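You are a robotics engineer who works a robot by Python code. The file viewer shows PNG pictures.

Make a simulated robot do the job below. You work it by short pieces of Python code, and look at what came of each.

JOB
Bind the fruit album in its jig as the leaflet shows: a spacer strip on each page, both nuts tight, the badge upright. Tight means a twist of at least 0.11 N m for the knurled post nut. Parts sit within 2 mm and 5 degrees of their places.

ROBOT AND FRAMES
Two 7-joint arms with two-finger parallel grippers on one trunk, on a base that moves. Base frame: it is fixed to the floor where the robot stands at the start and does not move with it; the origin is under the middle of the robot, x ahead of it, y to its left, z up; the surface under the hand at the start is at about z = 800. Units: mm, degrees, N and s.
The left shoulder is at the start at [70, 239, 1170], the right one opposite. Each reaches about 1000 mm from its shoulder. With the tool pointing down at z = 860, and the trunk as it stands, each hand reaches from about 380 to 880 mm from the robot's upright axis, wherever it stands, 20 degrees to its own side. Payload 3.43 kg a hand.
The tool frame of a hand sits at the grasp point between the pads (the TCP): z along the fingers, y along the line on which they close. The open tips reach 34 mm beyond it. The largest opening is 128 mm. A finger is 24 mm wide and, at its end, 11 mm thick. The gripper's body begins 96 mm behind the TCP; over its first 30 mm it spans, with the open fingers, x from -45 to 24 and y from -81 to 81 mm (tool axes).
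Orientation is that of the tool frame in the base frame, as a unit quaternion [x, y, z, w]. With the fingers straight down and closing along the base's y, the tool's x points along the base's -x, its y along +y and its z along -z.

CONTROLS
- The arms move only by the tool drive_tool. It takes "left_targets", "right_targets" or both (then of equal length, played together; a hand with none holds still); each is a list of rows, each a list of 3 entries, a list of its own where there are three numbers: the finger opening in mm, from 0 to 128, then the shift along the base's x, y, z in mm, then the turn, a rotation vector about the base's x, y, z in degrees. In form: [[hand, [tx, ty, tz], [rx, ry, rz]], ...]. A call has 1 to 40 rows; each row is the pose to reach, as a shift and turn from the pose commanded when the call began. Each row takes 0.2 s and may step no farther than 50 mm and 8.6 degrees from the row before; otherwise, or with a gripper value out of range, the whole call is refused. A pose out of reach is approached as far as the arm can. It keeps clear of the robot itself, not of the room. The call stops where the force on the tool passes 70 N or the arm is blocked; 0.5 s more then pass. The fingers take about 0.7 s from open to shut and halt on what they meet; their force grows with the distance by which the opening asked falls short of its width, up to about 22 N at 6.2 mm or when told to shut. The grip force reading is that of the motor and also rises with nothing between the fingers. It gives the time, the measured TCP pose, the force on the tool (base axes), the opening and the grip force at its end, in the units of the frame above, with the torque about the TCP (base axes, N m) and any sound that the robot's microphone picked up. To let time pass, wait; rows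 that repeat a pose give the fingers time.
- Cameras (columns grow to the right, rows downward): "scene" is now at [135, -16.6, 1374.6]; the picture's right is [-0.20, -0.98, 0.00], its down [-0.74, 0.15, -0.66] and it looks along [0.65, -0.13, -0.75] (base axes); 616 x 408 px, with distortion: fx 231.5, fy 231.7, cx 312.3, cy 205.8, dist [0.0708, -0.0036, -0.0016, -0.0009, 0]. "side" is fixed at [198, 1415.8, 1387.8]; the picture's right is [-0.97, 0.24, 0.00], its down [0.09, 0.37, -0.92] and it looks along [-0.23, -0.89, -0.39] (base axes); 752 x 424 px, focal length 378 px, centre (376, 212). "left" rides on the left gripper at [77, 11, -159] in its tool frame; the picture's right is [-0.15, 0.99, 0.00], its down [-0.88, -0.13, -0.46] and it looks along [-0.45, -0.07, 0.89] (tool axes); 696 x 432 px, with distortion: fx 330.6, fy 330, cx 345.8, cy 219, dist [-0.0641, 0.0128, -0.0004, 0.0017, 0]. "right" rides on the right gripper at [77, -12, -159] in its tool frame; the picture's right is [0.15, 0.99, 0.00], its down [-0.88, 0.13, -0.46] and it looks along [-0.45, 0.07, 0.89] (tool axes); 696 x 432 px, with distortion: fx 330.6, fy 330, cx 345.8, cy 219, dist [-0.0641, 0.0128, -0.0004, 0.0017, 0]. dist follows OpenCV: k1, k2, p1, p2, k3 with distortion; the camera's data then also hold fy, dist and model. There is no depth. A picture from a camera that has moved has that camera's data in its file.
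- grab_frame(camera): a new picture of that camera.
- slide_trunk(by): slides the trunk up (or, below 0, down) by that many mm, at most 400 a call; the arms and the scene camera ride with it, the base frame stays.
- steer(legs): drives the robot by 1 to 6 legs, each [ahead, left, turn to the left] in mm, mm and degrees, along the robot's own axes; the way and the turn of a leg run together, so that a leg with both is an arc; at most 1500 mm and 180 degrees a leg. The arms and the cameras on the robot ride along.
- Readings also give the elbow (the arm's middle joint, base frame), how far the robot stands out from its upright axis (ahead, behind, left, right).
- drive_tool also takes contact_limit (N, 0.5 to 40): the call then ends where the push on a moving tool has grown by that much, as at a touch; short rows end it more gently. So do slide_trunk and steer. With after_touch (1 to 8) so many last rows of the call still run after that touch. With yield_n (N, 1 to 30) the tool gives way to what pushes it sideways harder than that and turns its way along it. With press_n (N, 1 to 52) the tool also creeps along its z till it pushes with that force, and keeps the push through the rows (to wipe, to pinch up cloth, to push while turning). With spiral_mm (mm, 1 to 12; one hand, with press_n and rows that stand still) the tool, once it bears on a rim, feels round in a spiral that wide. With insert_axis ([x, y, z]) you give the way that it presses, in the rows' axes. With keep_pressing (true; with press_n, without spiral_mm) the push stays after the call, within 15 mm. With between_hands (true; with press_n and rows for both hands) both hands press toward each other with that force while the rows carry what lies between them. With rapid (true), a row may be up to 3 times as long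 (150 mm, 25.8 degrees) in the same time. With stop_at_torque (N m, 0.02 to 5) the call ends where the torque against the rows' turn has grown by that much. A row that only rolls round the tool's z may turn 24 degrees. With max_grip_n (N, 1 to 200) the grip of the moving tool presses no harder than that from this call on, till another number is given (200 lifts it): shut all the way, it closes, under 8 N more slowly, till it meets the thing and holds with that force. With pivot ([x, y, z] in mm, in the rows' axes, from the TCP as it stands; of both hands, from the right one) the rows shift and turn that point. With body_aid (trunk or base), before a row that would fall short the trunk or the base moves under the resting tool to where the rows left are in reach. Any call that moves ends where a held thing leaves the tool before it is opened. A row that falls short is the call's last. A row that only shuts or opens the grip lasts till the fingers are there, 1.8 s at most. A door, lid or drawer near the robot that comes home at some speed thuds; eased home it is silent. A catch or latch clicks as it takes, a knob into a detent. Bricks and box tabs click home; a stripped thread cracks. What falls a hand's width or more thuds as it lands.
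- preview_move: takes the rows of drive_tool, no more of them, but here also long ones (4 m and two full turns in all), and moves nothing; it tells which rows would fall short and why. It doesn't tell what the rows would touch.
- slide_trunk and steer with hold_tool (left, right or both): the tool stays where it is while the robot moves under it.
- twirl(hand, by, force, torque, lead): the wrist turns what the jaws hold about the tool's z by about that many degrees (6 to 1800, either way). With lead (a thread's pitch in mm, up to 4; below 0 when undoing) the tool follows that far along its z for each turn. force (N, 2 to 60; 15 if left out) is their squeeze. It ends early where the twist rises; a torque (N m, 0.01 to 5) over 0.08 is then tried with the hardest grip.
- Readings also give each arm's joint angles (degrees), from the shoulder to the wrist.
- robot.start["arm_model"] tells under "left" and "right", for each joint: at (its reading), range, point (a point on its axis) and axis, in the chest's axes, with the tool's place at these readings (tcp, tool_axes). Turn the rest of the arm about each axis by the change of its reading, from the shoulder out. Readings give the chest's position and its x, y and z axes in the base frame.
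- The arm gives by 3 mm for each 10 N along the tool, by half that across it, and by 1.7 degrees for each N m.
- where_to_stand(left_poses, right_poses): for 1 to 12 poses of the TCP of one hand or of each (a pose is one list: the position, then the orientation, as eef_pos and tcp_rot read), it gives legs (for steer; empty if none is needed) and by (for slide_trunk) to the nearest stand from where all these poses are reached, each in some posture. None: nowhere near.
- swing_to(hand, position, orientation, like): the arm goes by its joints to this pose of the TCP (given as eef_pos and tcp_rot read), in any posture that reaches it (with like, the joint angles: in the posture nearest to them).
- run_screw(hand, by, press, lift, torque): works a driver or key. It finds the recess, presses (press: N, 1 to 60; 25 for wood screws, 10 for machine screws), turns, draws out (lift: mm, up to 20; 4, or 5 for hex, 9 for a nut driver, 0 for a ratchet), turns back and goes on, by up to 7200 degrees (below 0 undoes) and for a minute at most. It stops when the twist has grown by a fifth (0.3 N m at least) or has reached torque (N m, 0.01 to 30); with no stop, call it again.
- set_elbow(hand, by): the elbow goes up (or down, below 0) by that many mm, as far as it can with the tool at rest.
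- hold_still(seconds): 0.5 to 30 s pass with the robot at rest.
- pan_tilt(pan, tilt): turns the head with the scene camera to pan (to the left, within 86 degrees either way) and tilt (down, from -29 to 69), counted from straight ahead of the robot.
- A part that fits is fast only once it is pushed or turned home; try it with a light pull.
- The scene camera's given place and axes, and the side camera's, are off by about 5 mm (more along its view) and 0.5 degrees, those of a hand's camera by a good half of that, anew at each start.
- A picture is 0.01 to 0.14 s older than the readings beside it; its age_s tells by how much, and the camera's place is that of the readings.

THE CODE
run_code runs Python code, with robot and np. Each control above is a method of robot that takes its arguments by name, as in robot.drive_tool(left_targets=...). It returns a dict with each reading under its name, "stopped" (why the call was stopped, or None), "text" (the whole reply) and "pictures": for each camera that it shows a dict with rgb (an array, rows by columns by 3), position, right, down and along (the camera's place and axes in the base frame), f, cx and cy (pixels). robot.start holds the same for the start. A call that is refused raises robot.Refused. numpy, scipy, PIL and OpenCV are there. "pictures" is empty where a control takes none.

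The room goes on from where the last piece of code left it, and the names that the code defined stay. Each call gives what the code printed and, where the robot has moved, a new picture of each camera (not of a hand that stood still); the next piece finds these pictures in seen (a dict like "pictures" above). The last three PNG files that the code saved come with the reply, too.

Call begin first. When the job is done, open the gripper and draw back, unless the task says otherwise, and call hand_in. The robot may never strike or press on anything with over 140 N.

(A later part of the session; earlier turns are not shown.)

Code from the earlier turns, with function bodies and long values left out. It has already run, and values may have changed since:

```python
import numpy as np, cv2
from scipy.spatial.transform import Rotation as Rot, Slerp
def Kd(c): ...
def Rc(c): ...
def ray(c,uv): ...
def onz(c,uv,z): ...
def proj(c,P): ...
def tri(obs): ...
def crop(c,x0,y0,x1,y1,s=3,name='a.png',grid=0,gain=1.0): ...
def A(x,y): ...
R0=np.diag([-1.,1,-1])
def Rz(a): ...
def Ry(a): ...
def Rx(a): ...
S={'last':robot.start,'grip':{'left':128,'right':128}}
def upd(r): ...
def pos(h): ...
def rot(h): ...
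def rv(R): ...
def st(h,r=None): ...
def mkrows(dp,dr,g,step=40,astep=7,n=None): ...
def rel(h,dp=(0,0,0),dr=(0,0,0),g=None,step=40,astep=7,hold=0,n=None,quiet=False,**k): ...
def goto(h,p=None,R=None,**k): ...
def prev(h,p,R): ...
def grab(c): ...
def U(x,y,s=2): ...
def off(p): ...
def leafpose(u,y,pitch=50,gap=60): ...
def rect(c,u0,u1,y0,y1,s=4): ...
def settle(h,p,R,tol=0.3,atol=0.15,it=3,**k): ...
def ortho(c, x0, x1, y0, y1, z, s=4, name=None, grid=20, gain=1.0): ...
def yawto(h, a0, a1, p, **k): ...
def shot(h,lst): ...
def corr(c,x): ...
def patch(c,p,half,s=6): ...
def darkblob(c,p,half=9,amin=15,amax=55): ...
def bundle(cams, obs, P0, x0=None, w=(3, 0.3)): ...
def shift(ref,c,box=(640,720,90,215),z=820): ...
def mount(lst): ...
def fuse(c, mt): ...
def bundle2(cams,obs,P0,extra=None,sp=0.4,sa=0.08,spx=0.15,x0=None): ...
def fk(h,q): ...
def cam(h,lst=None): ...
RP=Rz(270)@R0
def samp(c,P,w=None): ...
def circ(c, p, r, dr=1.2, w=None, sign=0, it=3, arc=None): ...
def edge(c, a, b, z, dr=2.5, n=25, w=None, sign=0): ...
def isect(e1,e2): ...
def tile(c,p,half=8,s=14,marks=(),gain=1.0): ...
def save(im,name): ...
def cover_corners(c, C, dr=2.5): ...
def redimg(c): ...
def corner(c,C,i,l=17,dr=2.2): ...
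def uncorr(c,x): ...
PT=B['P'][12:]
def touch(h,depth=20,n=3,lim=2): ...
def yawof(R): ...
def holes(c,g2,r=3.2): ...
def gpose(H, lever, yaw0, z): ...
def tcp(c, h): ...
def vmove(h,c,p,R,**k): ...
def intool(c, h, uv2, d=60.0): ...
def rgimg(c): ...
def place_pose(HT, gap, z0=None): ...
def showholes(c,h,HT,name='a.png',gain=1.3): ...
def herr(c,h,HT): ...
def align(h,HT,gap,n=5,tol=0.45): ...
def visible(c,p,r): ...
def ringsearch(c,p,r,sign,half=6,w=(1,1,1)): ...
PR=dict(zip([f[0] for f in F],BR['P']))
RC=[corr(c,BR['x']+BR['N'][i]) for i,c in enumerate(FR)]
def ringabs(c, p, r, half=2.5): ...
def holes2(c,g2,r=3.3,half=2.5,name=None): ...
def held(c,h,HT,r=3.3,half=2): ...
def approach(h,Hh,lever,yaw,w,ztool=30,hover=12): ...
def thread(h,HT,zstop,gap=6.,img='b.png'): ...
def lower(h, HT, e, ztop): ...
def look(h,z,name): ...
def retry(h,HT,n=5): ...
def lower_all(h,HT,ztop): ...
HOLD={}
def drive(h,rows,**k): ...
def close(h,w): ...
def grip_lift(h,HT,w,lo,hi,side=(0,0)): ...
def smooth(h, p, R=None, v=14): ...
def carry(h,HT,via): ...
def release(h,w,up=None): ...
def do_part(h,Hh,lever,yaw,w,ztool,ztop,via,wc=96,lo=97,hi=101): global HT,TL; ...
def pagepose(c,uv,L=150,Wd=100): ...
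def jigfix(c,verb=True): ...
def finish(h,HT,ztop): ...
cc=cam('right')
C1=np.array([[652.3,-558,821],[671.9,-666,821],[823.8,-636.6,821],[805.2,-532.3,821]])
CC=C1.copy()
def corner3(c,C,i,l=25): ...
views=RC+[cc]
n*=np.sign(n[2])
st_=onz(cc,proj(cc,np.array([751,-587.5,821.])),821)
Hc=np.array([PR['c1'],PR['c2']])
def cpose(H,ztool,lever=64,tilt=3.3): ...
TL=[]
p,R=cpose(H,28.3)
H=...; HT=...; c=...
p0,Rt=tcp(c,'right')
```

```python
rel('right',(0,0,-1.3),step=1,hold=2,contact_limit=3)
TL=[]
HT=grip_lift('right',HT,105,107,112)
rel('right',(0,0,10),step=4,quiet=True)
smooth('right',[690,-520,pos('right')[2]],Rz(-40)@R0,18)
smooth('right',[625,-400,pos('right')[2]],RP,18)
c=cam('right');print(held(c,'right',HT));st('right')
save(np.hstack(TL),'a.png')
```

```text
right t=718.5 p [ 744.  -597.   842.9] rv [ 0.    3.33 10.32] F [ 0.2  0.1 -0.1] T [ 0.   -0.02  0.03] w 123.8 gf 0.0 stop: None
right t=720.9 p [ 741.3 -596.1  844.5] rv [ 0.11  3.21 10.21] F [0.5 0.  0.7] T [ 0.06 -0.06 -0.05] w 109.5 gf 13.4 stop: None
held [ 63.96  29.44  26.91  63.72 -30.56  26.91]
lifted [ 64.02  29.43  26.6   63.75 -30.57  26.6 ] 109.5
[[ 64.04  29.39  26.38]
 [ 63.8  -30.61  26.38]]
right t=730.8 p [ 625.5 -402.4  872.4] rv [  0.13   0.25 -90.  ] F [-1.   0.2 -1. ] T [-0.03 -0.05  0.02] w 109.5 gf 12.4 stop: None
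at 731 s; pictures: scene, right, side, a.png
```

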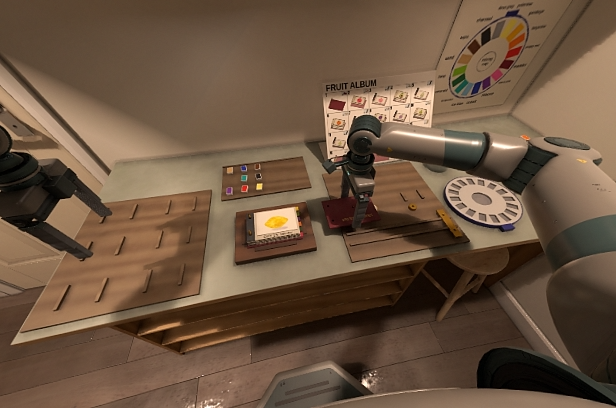

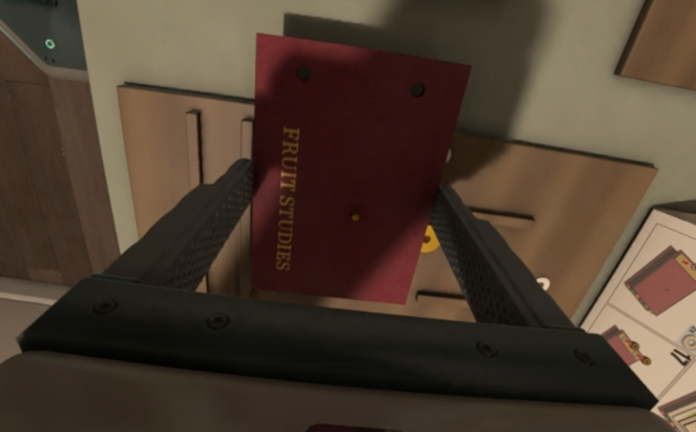

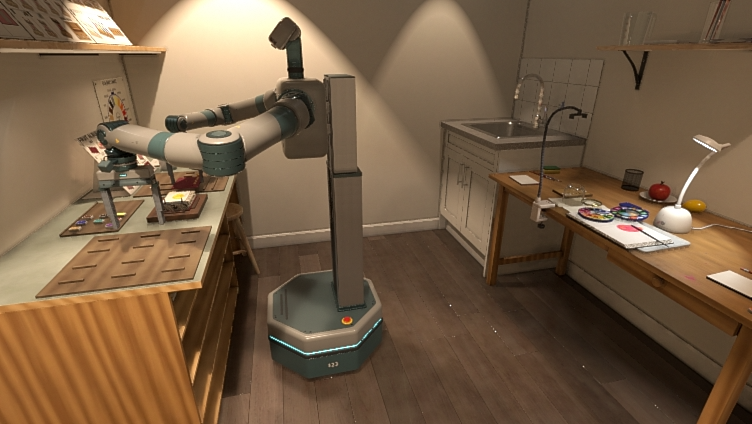

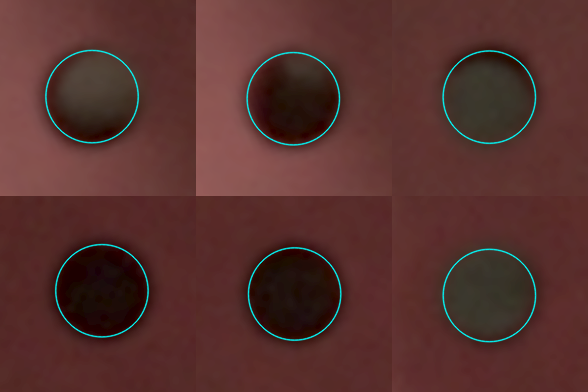

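```python
HT=np.array([[64.0,29.42,26.6],[63.76,-30.58,26.6]])
W=pagepose(c,[(257,32.5),(471,65.5),(404,304),(253,290)],160,110);print(W)
carry('right',HT,[])
ok,e=thread('right',HT,0,gap=6.5)
if not ok: ok,e=retry('right',HT)
assert ok
z=lower_all('right',HT,859.5)
```

```text
[[ 569.99 -322.96  843.82]
 [ 679.93 -322.73  840.14]
 [ 680.41 -482.67  844.6 ]
 [ 570.47 -482.9   848.28]]
  jig dx -1.81 dy 0.00 n 8 scat [0.06, 0.12]
over [ 63.98  29.58  26.88  63.73 -30.42  26.88]
  jig dx -1.86 dy 0.00 n 1 scat [0.04, 0.13]
err [-0.62 -0.45  6.   -0.6  -0.49  6.15]
  jig dx -1.36 dy 0.00 n 1 scat [0.05, 0.06]
err [ 0.29 -0.22  5.45  0.31 -0.29  5.64]
right t=741.6 p [ 617.5 -159.   905.6] rv [  0.13  -0.13 -90.49] F [-0.4 -0.1 -1. ] T [-0.03 -0.02 -0.01] w 109.5 gf 13.3 stop: stopped in row 5 (right hand): the force on the tool changed by as much as was asked; the commanded pose now lies on the row's line, as far along as the tool got
  jig dx -1.75 dy 0.00 n 3 scat [0.03, 0.12]
after [0.74 0.81 2.34 0.76 0.77 2.54]
retry [0.71 0.81 2.34 0.73 0.77 2.54]
  now [ 1.31 -0.85  2.54  1.33 -0.96  2.71]
right t=744.7 p [ 616.  -158.8  896. ] rv [  0.13  -0.13 -90.65] F [-0.7  0.4 -1.4] T [-0.01  0.01 -0.02] w 109.5 gf 13.5 stop: None
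after [ 0.02  0.52 -7.58  0.04  0.41 -7.37]
right t=746.9 p [ 616.9 -158.4  886.7] rv [  0.25  -0.13 -90.65] F [ 0.6 -0.2  0.4] T [ 0.04 -0.06 -0.05] w 109.5 gf 13.4 stop: stopped in row 7 (right hand): the force on the tool changed by as much as was asked; the commanded pose now lies on the row's line, as far along as the tool got
  jig dx -1.39 dy 0.00 n 0 scat [0.04, 0.07]
down [  0.07   0.98 -15.61   0.09   0.81 -15.32] top at 861.0177977585063 want 859.5
at 747 s; pictures: scene, right, side, b.png
```

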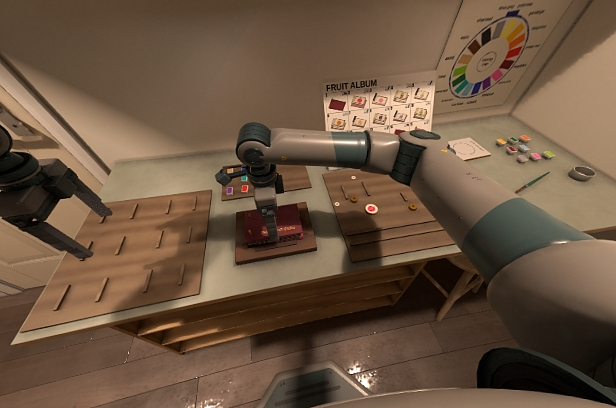

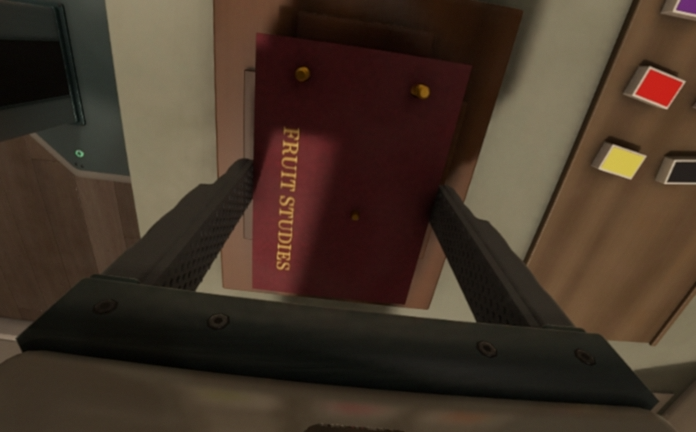

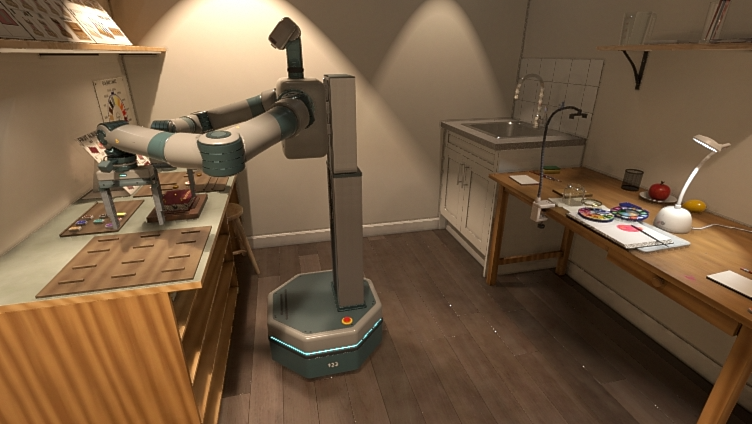

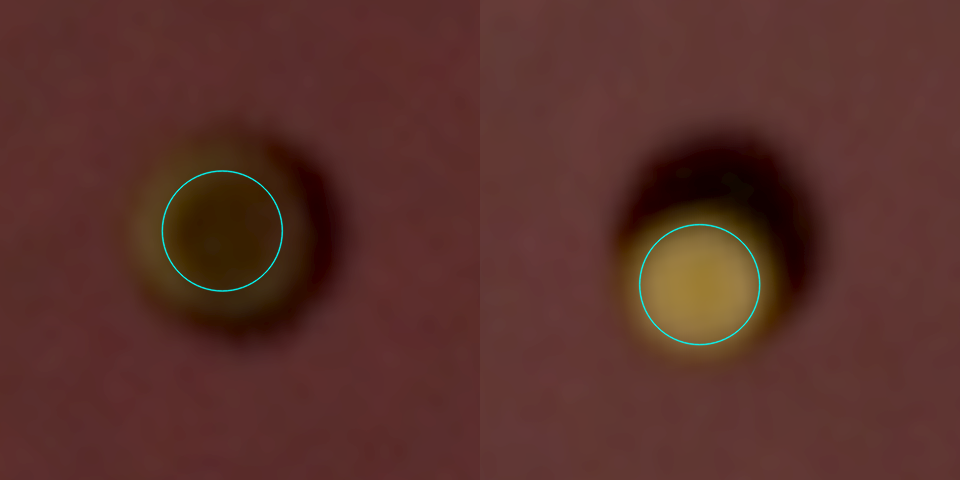

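```python
release('right',122);goto('right',(617,-135,945),RP,hold=2);look('right',860.5,'a.png')
goto('right',(540,-690,930),RP,g=116,quiet=True)
TL=[]
HT=approach('right',np.array([PR['b1'],PR['b2']]),0,-90,116,ztool=29.3)
save(np.hstack(TL),'c.png')
```

```text
right t=749.6 p [ 618.1 -159.5  936.5] rv [  0.13  -0.25 -90.65] F [0.6 0.4 0.4] T [-0.04  0.03 -0.01] w 122.5 gf 0.0 stop: None
right t=750.6 p [ 615.6 -136.6  943.7] rv [  0.13  -0.13 -90.  ] F [ 0.8 -0.7  0.1] T [0.02 0.02 0.01] w 122.5 gf 0.0 stop: None
  jig dx -2.04 dy -1.22 n 82 scat [0.04, 0.15, 0.11]
off [-0.23  0.31  8.98] len 59.563393880115
off [ 0.43  0.77 10.05] len 60.12469317444736
right t=758.9 p [ 534.8 -695.   845.8] rv [ -0.13  -0.25 -90.  ] F [ 0.4  0.2 -0.4] T [ 0.    0.01 -0.04] w 116.5 gf 0.1 stop: None
in tool [  2.37  29.95  27.9    2.67 -30.05  27.9 ]
in tool [ -0.15  29.87  29.07   0.14 -30.13  29.07]
at 760 s; pictures: scene, right, side, a.png, c.png
```

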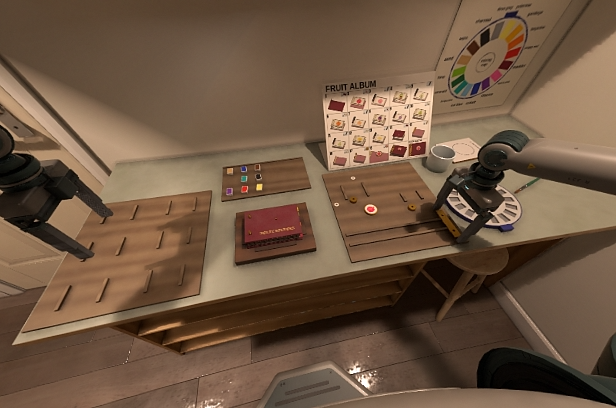

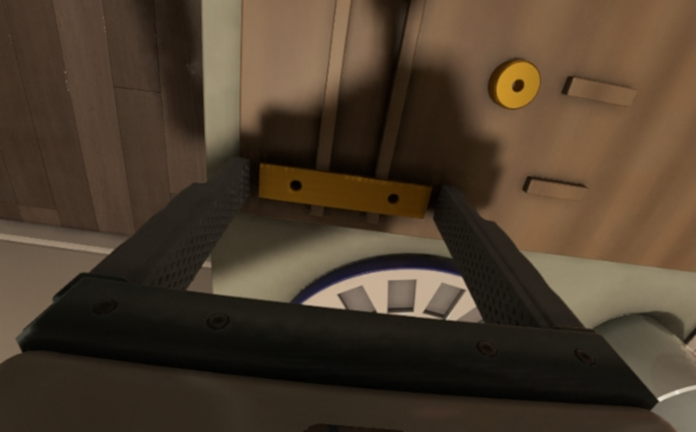

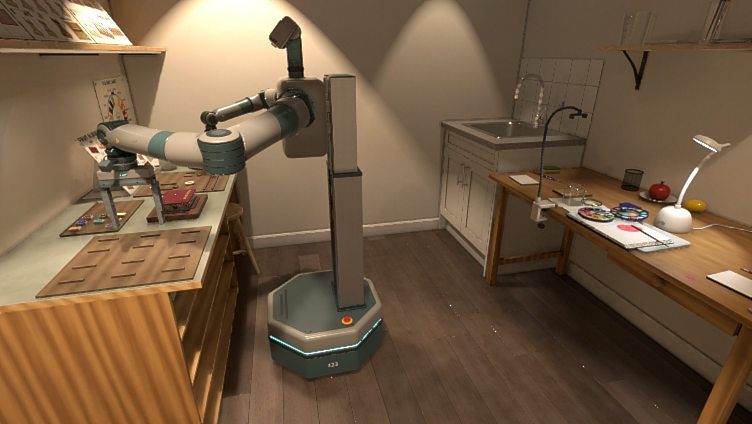

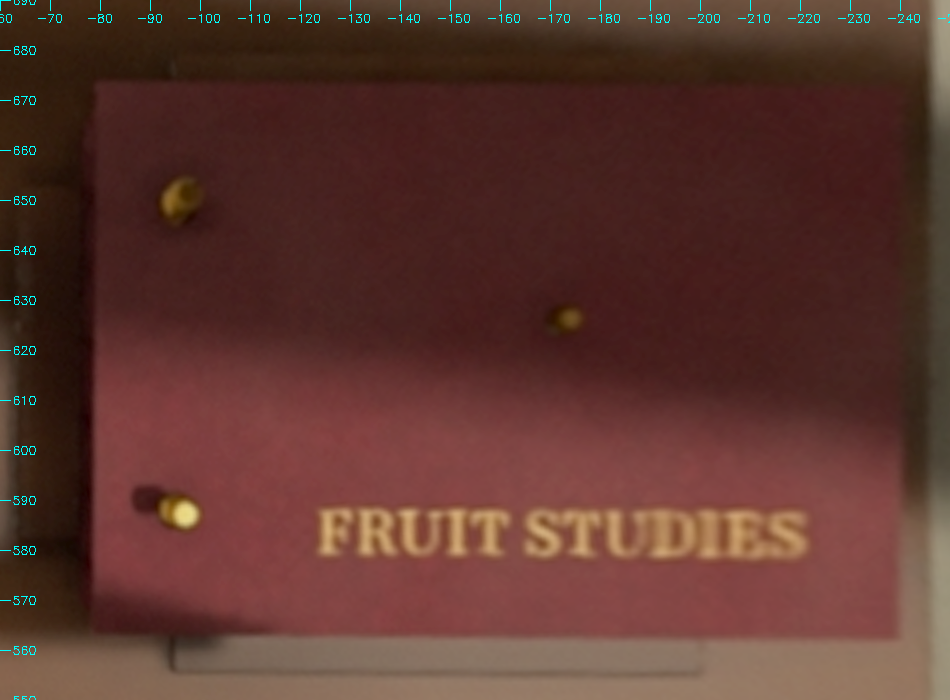

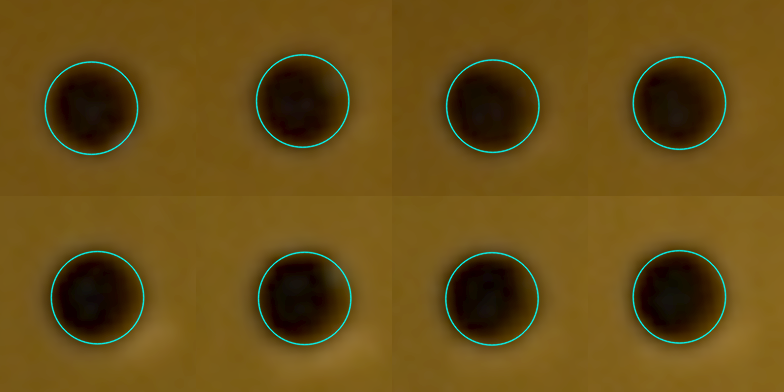

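```python
HT=grip_lift('right',HT,99.5,101,106)
carry('right',HT,[(590,-340)])
ok,e=thread('right',HT,0,gap=6.5)
if not ok: ok,e=retry('right',HT)
assert ok
z=lower_all('right',HT,864)
```

```text
right t=761.3 p [ 535.5 -691.9  847.1] rv [  0.    -0.64 -89.84] F [-0.3  0.  -0.3] T [ 0.01 -0.02 -0.01] w 103.6 gf 15.3 stop: None
held [ -0.25  29.71  29.19   0.01 -30.29  29.19]
lifted [ -0.27  29.7   29.27   0.08 -30.3   29.27] 103.6
  jig dx -1.11 dy 0.13 n 82 scat [0.04, 0.11, 0.15]
over [  0.12  29.68  28.36   0.47 -30.32  28.36]
  jig dx -1.01 dy 0.46 n 82 scat [0.04, 0.1, 0.17]
err [-0.21  0.27  6.42 -0.19  0.38  6.55]
right t=780.7 p [616.4 -96.1 899.9] rv [ -0.25  -0.38 -89.84] F [-0.4  1.4  0.1] T [0.02 0.03 0.01] w 103.6 gf 15.0 stop: None
  jig dx -1.13 dy -0.39 n 82 scat [0.07, 0.09, 0.16]
after [-0.94  0.06 -5.83 -0.92  0.24 -5.74]
right t=782.9 p [618.5 -95.3 895. ] rv [ -0.25  -0.25 -89.84] F [ 0.9 -0.4  0.2] T [0.01 0.04 0.01] w 103.6 gf 14.7 stop: stopped in row 5 (right hand): the force on the tool changed by as much as was asked; the commanded pose now lies on the row's line, as far along as the tool got
  jig dx -0.94 dy -0.49 n 82 scat [0.07, 0.1, 0.17]
down [  0.38   0.26 -10.7    0.4    0.46 -10.72] top at 865.7735641632585 want 864
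at 783 s; pictures: scene, right, side, b.png
```

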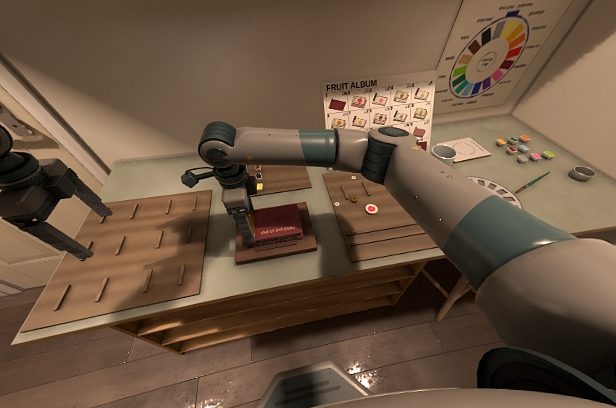

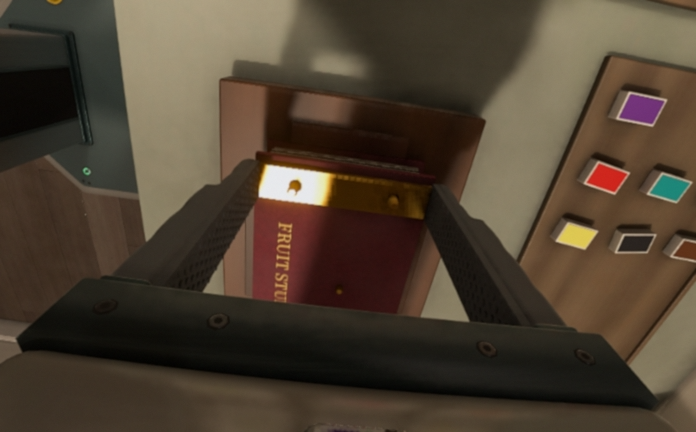

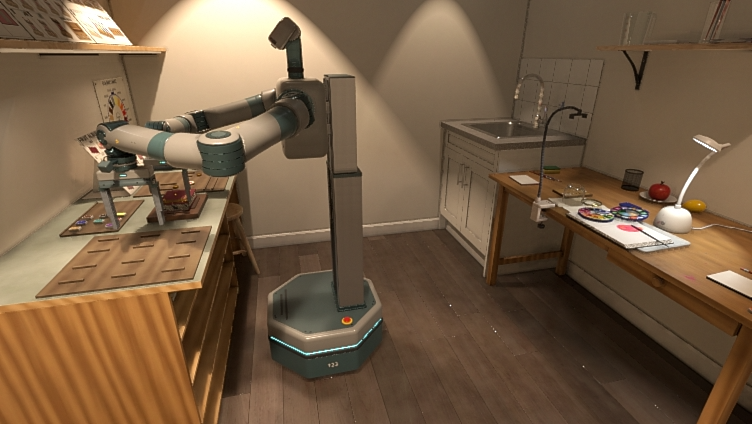

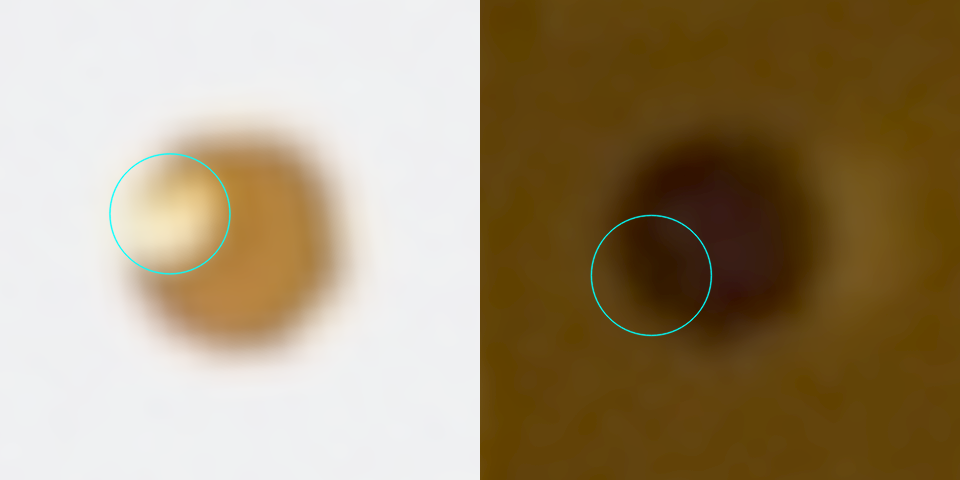

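```python
release('right',114);goto('right',(617,-115,945),RP,hold=2);look('right',863.5,'a.png')
def disc(c,g,r,sign,w=(1,1,1),half=4,dr=1.0,arc=None):
    q,sc=ringsearch(c,g,r,sign,half,w);o=circ(c,q,r,dr,w,sign,arc=arc)
    TL.append(cv2.resize(tile(c,g,r*1.7,10,[(o[0],o[1],(0,255,255))],1.4),(280,280)));return o
def over_disc(g,r,sign,wopen,R,hover=6,w=(1,1,1),h='right'):
    goto(h,(g[0],g[1],max(pos(h)[2]-30,g[2]+70)),R,g=wopen,quiet=True)
    goto(h,(g[0],g[1],g[2]+34+hover+8),R,hold=2,quiet=True)
    for k in range(4):
        c=cam(h);o=disc(c,g,r,sign,w);p=o[0]+[0,0,34+hover];e=tcp(c,h)[0]-p;print('off',e,'r %.2f fit %.2f'%o[1:])
        if np.linalg.norm(e[:2])<.6 and abs(e[2])<1.5: break
        if k<3: vmove(h,c,p,R,hold=2,step=4,quiet=True)
    return c,o
TL=[]
goto('right',(660,-340,935),RP,quiet=True)
c,o=over_disc(PR['w1'],8.2,-1,28,RP,4)
rel('right',(0,0,-10),step=1,contact_limit=2.5,hold=1)
c=cam('right');o=disc(c,PR['w1'],8.2,-1);p0,Rt=tcp(c,'right');print((o[0]-p0)@Rt,o[1:])
save(np.hstack(TL),'b.png');crop(c,290,140,400,230,9,'c.png',10,1.4);
```

```text
right t=785.1 p [619.8 -94.1 934.9] rv [ -0.38  -0.25 -89.84] F [ 1.2  0.7 -0.1] T [-0.01  0.01 -0.01] w 113.6 gf 0.0 stop: None
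right t=785.8 p [ 616.3 -116.5  945.1] rv [  0.25   0.   -89.92] F [ 0.  -0.8 -1.3] T [ 0.01  0.04 -0.01] w 113.6 gf 0.0 stop: None
  jig dx -1.56 dy -0.63 n 82 scat [0.06, 0.05, 0.17]
off [4.38 0.32 6.87] r 8.16 fit 0.08
off [-3.55  1.53 -1.71] r 8.18 fit 0.07
off [-0.53  0.3   0.86] r 8.21 fit 0.09
off [-0.16  0.4   0.37] r 8.20 fit 0.08
right t=795.5 p [ 687.  -379.2  841.2] rv [ -0.13  -0.   -90.16] F [0.3 0.2 0. ] T [-0.01 -0.03 -0.02] w 27.5 gf 0.6 stop: stopped in row 10 (right hand): the force on the tool changed by as much as was asked; the commanded pose now lies on the row's line, as far along as the tool got
[-0.42 -0.01 31.7 ] (np.float64(8.13634488587079), 0.081660649991357)
at 795 s; pictures: scene, right, side, a.png, b.png, c.png
```

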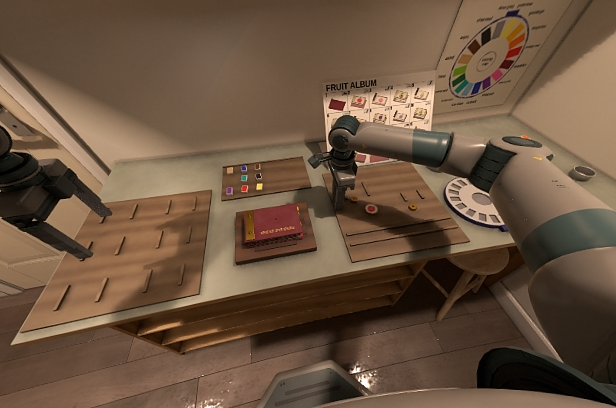

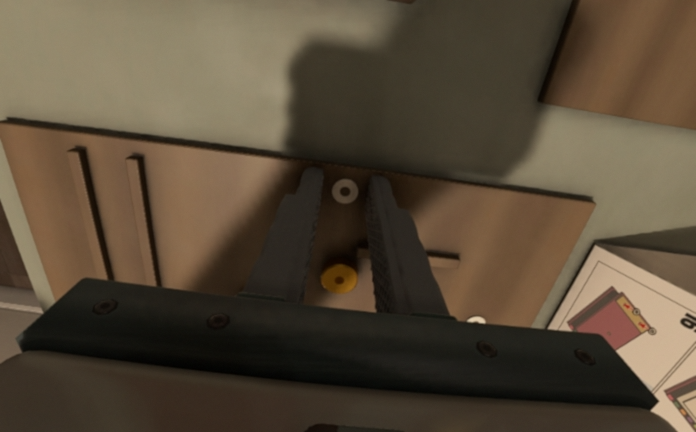

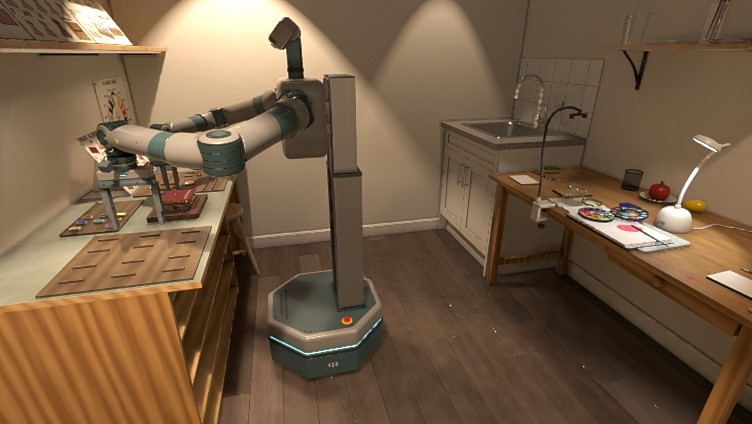

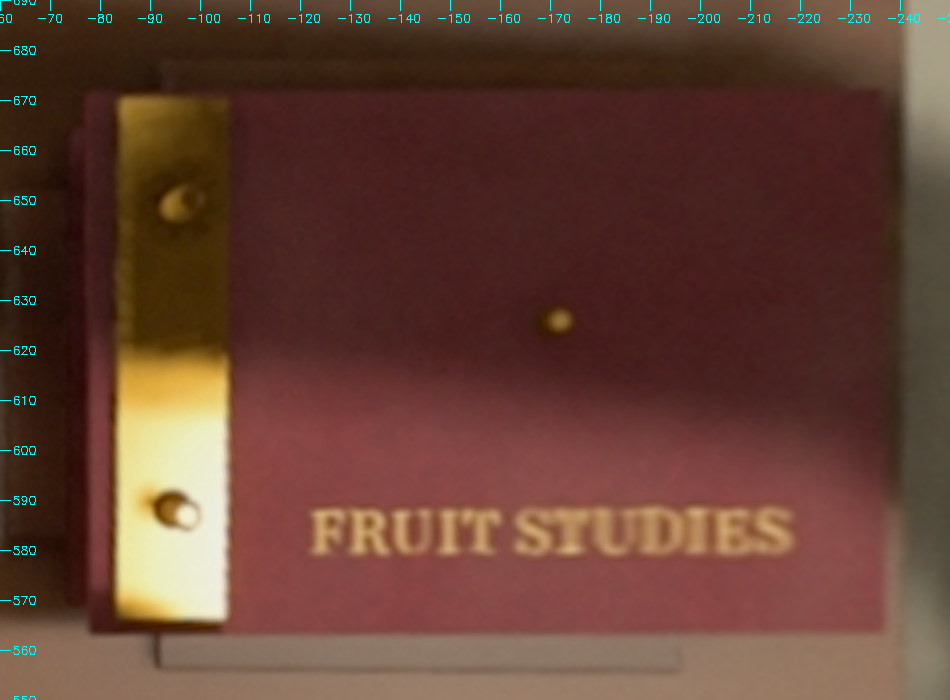

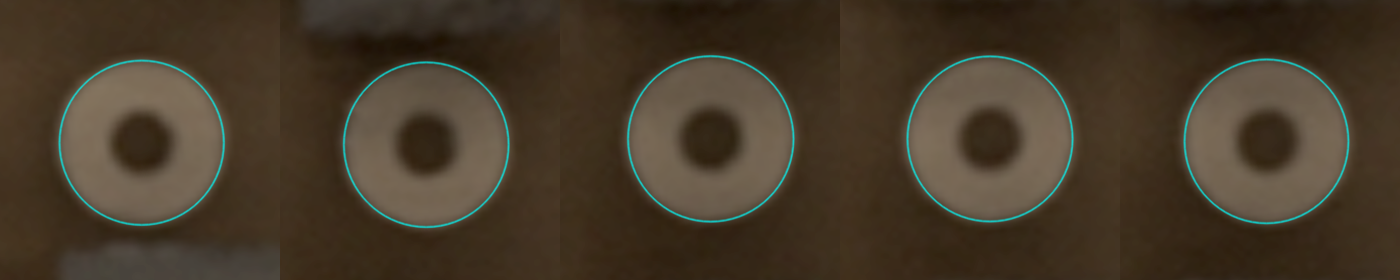

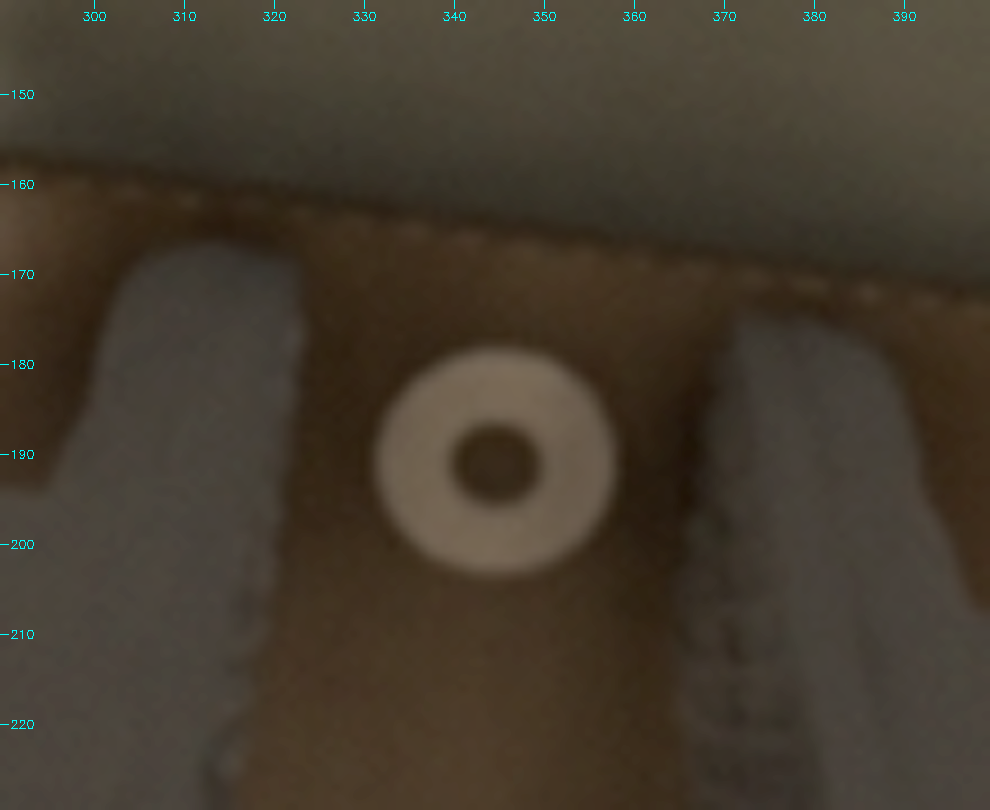

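```python
TL=[]
drive('right',[[g,[0,0,0],[0,0,0]] for g in (24,20.5,17,13,13,13)]);st('right')
c=cam('right');o=disc(c,PR['w1'],8.1,-1,arc=None);p0,Rt=tcp(c,'right');WT=(o[0]-p0)@Rt;print(WT,o[1:])
HOLD['right']=S['last']['right_grip_width']
rel('right',(0,0,15),step=3,hold=1)
c2=cam('right');p0,Rt=tcp(c2,'right');o=disc(c2,p0+Rt@WT,8.1,-1);print((o[0]-p0)@Rt,o[1:])
save(np.hstack(TL),'b.png');save(np.hstack([crop(k,310,160,380,220,9,None,10,1.4) for k in (c,c2)]),'c.png')
```

```text
right t=796.9 p [ 686.1 -378.5  842. ] rv [ -0.     0.38 -90.  ] F [-0.4  0.  -0.1] T [-0.04 -0.02  0.  ] w 15.1 gf 6.4 stop: None
[-0.87 -0.09 32.22] (np.float64(8.334404110084224), 0.20735098567899196)
right t=798.2 p [ 686.1 -379.2  856. ] rv [ -0.     0.38 -90.  ] F [-0.3  0.5  0.1] T [0.04 0.02 0.  ] w 15.1 gf 6.4 stop: None
[-0.81 -0.22 32.22] (np.float64(8.346150849673915), 0.20680886346107571)
at 798 s; pictures: scene, right, side, b.png, c.png
```

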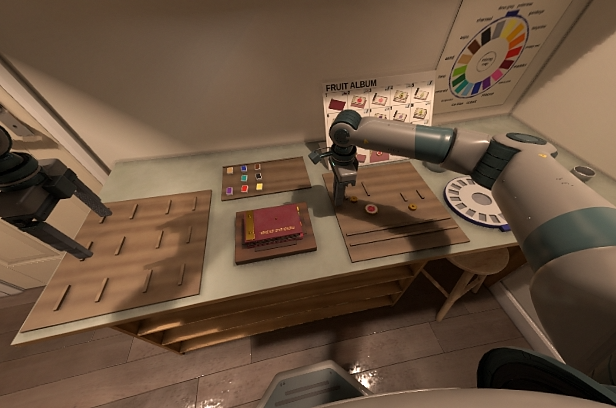

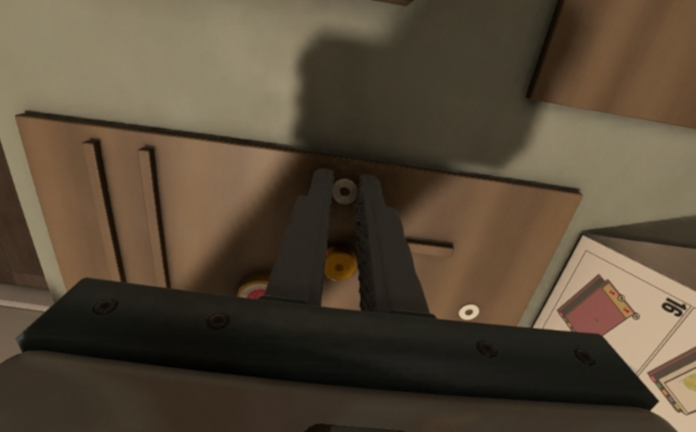

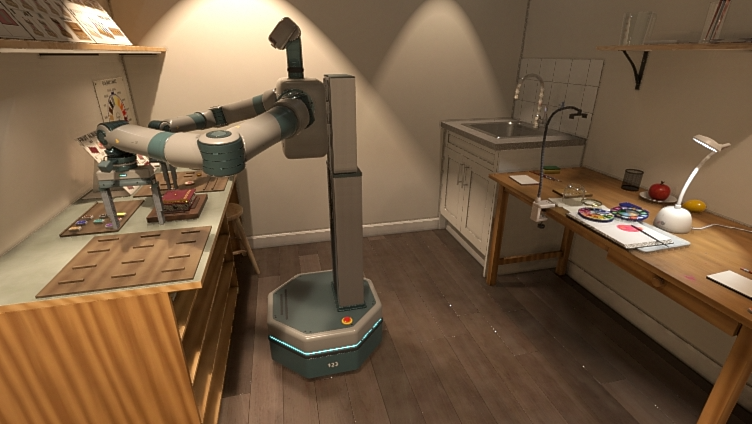

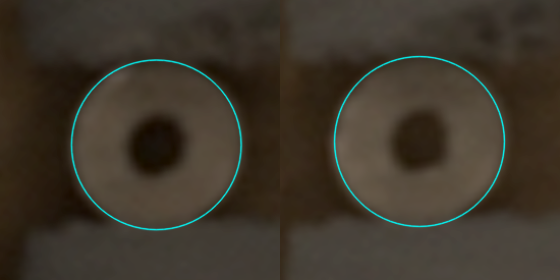

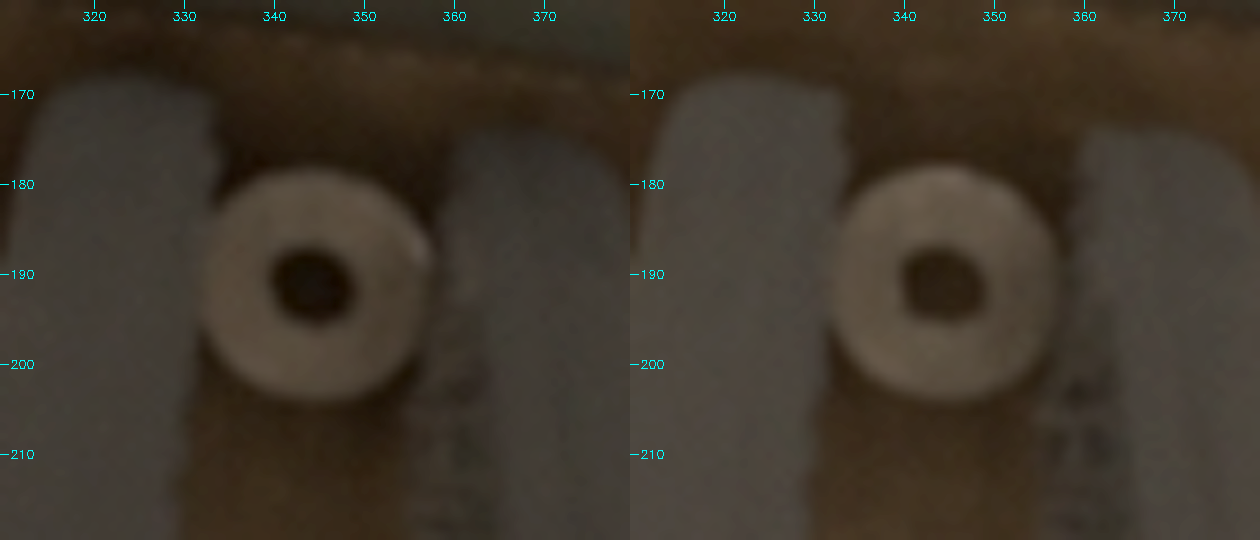

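```python
def err1(c,T,P,h='right'):
    p0,Rt=tcp(c,h);return p0+Rt@T-P
def show1(c,T,P,name='b.png',half=12,r=3.1,h='right',gain=1.5):
    p0,Rt=tcp(c,h);q=p0+Rt@T
    im=tile(c,q,half,int(300/half),[(onz(c,proj(c,P),q[2]),2,(0,255,255)),(q,r,(255,0,255))],gain)
    if name: save(im,name)
    return im
def align1(T,P,gap,n=6,tol=.35,h='right'):
    for k in range(n):
        c=jigfix(cam(h),k==0);e=err1(c,T,P,h);print('err',e)
        if (np.linalg.norm(e[:2])<tol and abs(e[2]-gap)<1.2) or k==n-1: break
        rel(h,(-.85*e[0],-.85*e[1],0 if abs(e[2]-gap)<.9 else gap-e[2]),hold=2,quiet=True)
    return c,e
def carry1(T,P,gap,via=(640,-320)):
    smooth('right',[via[0],via[1],pos('right')[2]],RP,18)
    p=P+[0,0,gap+12]-RP@T
    smooth('right',[via[0],via[1],max(p[2],925)],RP)
    smooth('right',[p[0],p[1],max(p[2],925)],RP,18)
    c=jigfix(cam('right'));vmove('right',c,P+[0,0,gap+2]-RP@T,RP,step=4,hold=2,quiet=True)
WT=np.array([-.8,-.2,32.2])
carry1(WT,PT[1],4)
c,e=align1(WT,PT[1],3.5);show1(c,WT,PT[1]);
```

```text
jig dx -1.32 dy -0.03 n 82 scat [0.06, 0.09, 0.15]
  jig dx -0.87 dy -0.79 n 82 scat [0.07, 0.09, 0.11]
err [0.29 0.17 6.8 ]
err [-0.06 -0.52  3.79]
err [-0.12 -0.02  3.79]
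at 810 s; pictures: scene, right, side, b.png
```

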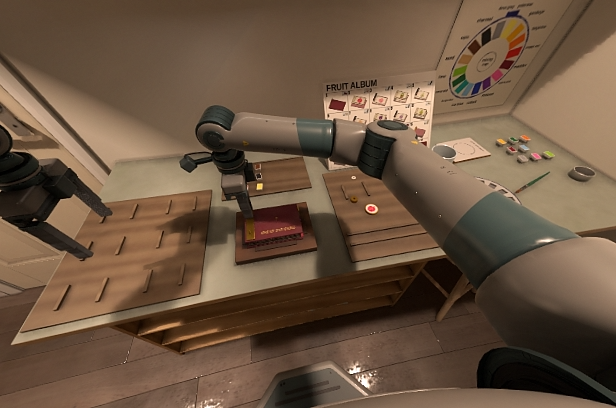

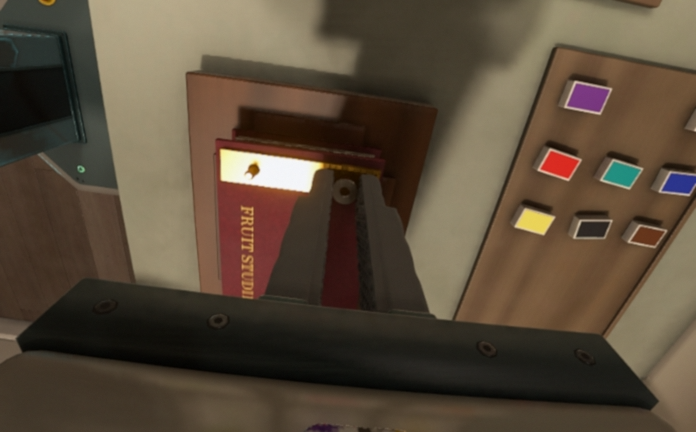

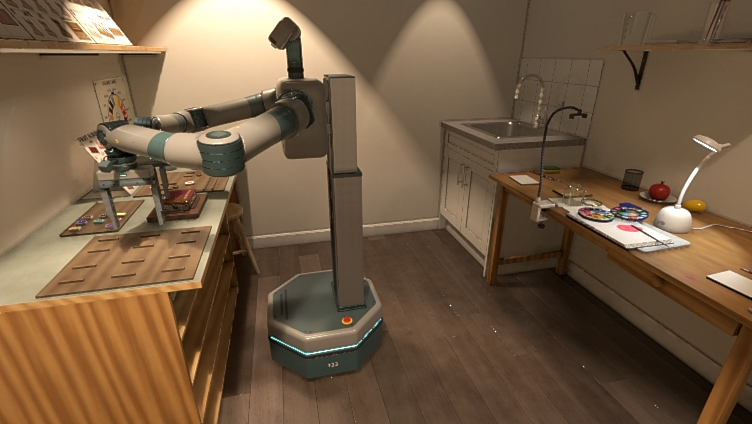

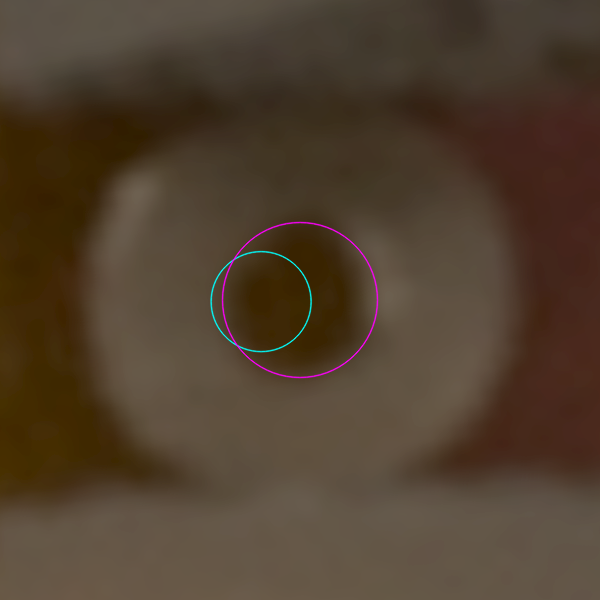

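```python
def push1(T,P,to,n=5,lim=2):
    for k in range(n):
        c=jigfix(cam('right'),False);e=err1(c,T,P)
        if k and np.linalg.norm(e[:2])>.35:
            rel('right',(-.9*e[0],-.9*e[1],.3),hold=2,quiet=True);c=jigfix(cam('right'),False);e=err1(c,T,P);print(' nudged',e)
        r=rel('right',(-.4*e[0],-.4*e[1],to-e[2]),step=.8,contact_limit=lim,hold=1)
        c=jigfix(cam('right'),False);e=err1(c,T,P);print('now',e)
        if not r['stopped'] or e[2]<to+1.5: break
    return c,e
c,e=push1(WT,PT[1],-5,n=1);show1(c,WT,PT[1]);
```

```text
right t=812.2 p [646.6 -93.5 905.6] rv [ -0.25  -0.25 -90.08] F [-0.3 -0.1  0.5] T [-0.03 -0.02  0.03] w 15.1 gf 6.6 stop: stopped in row 10 (right hand): the force on the tool changed by as much as was asked; the commanded pose now lies on the row's line, as far along as the tool got
now [-1.36  0.32 -3.04]
at 812 s; pictures: scene, right, side, b.png
```

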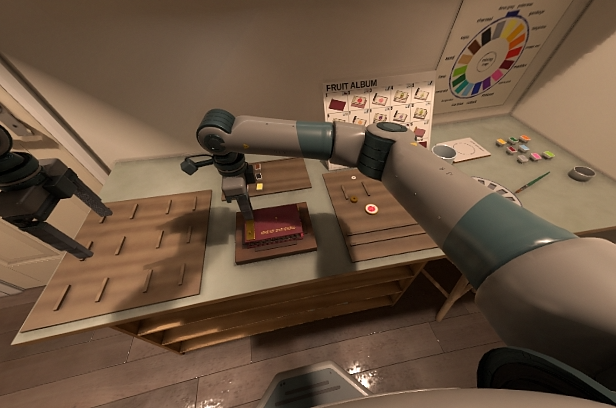

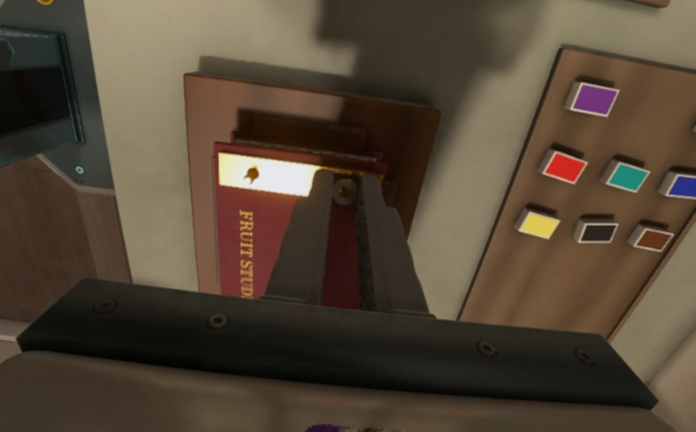

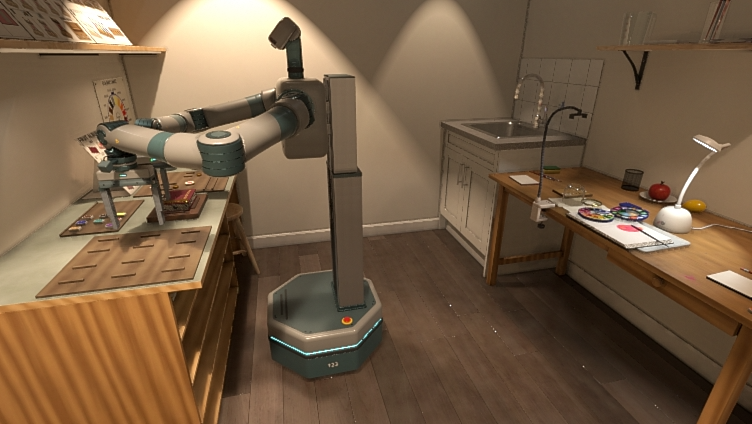

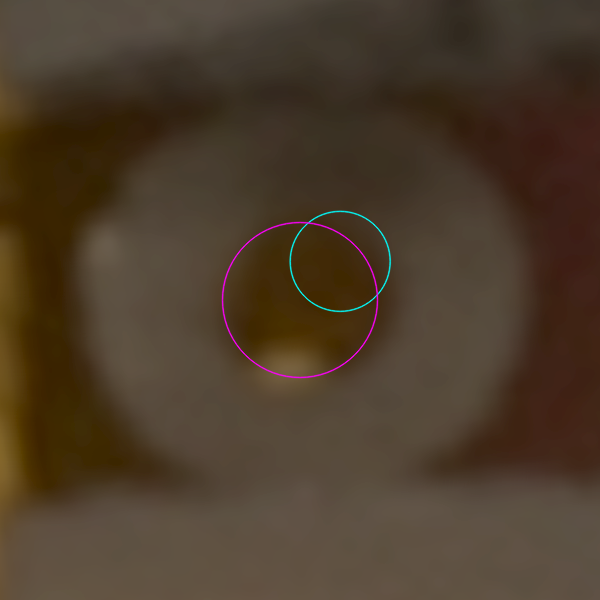

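```python
ims=[grab('right') for k in range(6)]
av=np.mean([i['rgb'].astype(float) for i in ims],0)
o=cv2.resize(av[160:220,312:378],None,fx=16,fy=16,interpolation=cv2.INTER_CUBIC)
save(np.clip(o*2.6,0,255).astype(np.uint8),'a.png')
```

```text
at 812 s; pictures: a.png
```

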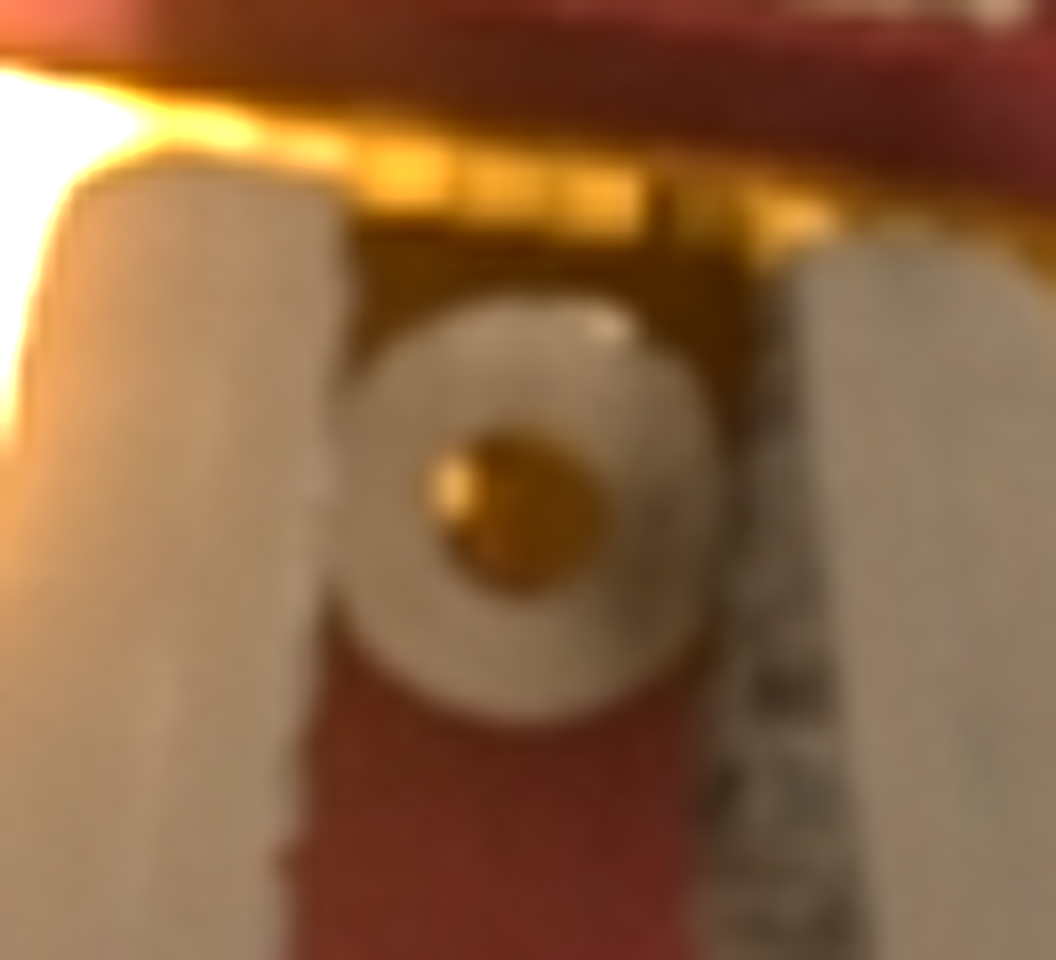

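```python
def zoom(name='a.png',box=(312,160,378,220),s=14,gain=2.4,n=3):
    av=np.mean([grab('right')['rgb'].astype(float) for k in range(n)],0)
    o=cv2.resize(av[box[1]:box[3],box[0]:box[2]],None,fx=s,fy=s,interpolation=cv2.INTER_CUBIC)
    save(np.clip(o*gain,0,255).astype(np.uint8),name)
rel('right',(1.1,-.3,0),hold=2)
c,e=push1(WT,PT[1],-11,n=3);zoom()
```

```text
right t=812.9 p [646.7 -95.  906.8] rv [ -0.25  -0.13 -90.  ] F [-0.7 -0.1 -0.2] T [-0.01 -0.01 -0.01] w 15.1 gf 6.8 stop: None
right t=814.7 p [648.7 -94.3 901.7] rv [ -0.25  -0.25 -90.  ] F [ 0.6 -1.2 -0.2] T [ 0.   -0.02  0.01] w 15.1 gf 6.3 stop: stopped in row 7 (right hand): the force on the tool changed by as much as was asked; the commanded pose now lies on the row's line, as far along as the tool got
now [-0.13 -0.19 -6.99]
right t=815.8 p [648.8 -94.3 901.4] rv [ -0.25  -0.25 -90.  ] F [ 0.3 -1.1 -0.3] T [-0.04 -0.02 -0.01] w 15.1 gf 6.9 stop: stopped in row 3 (right hand): the force on the tool changed by as much as was asked; the commanded pose now lies on the row's line, as far along as the tool got
now [-0.1  -0.21 -7.25]
right t=817.1 p [647.6 -93.3 901.7] rv [ -0.25  -0.25 -90.  ] F [-0.1 -1.1 -0.1] T [-0.03 -0.02  0.  ] w 15.1 gf 6.4 stop: stopped in row 4 (right hand): the force on the tool changed by as much as was asked; the commanded pose now lies on the row's line, as far along as the tool got
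now [ 0.22 -0.11 -7.07]
at 817 s; pictures: scene, right, side, a.png
```

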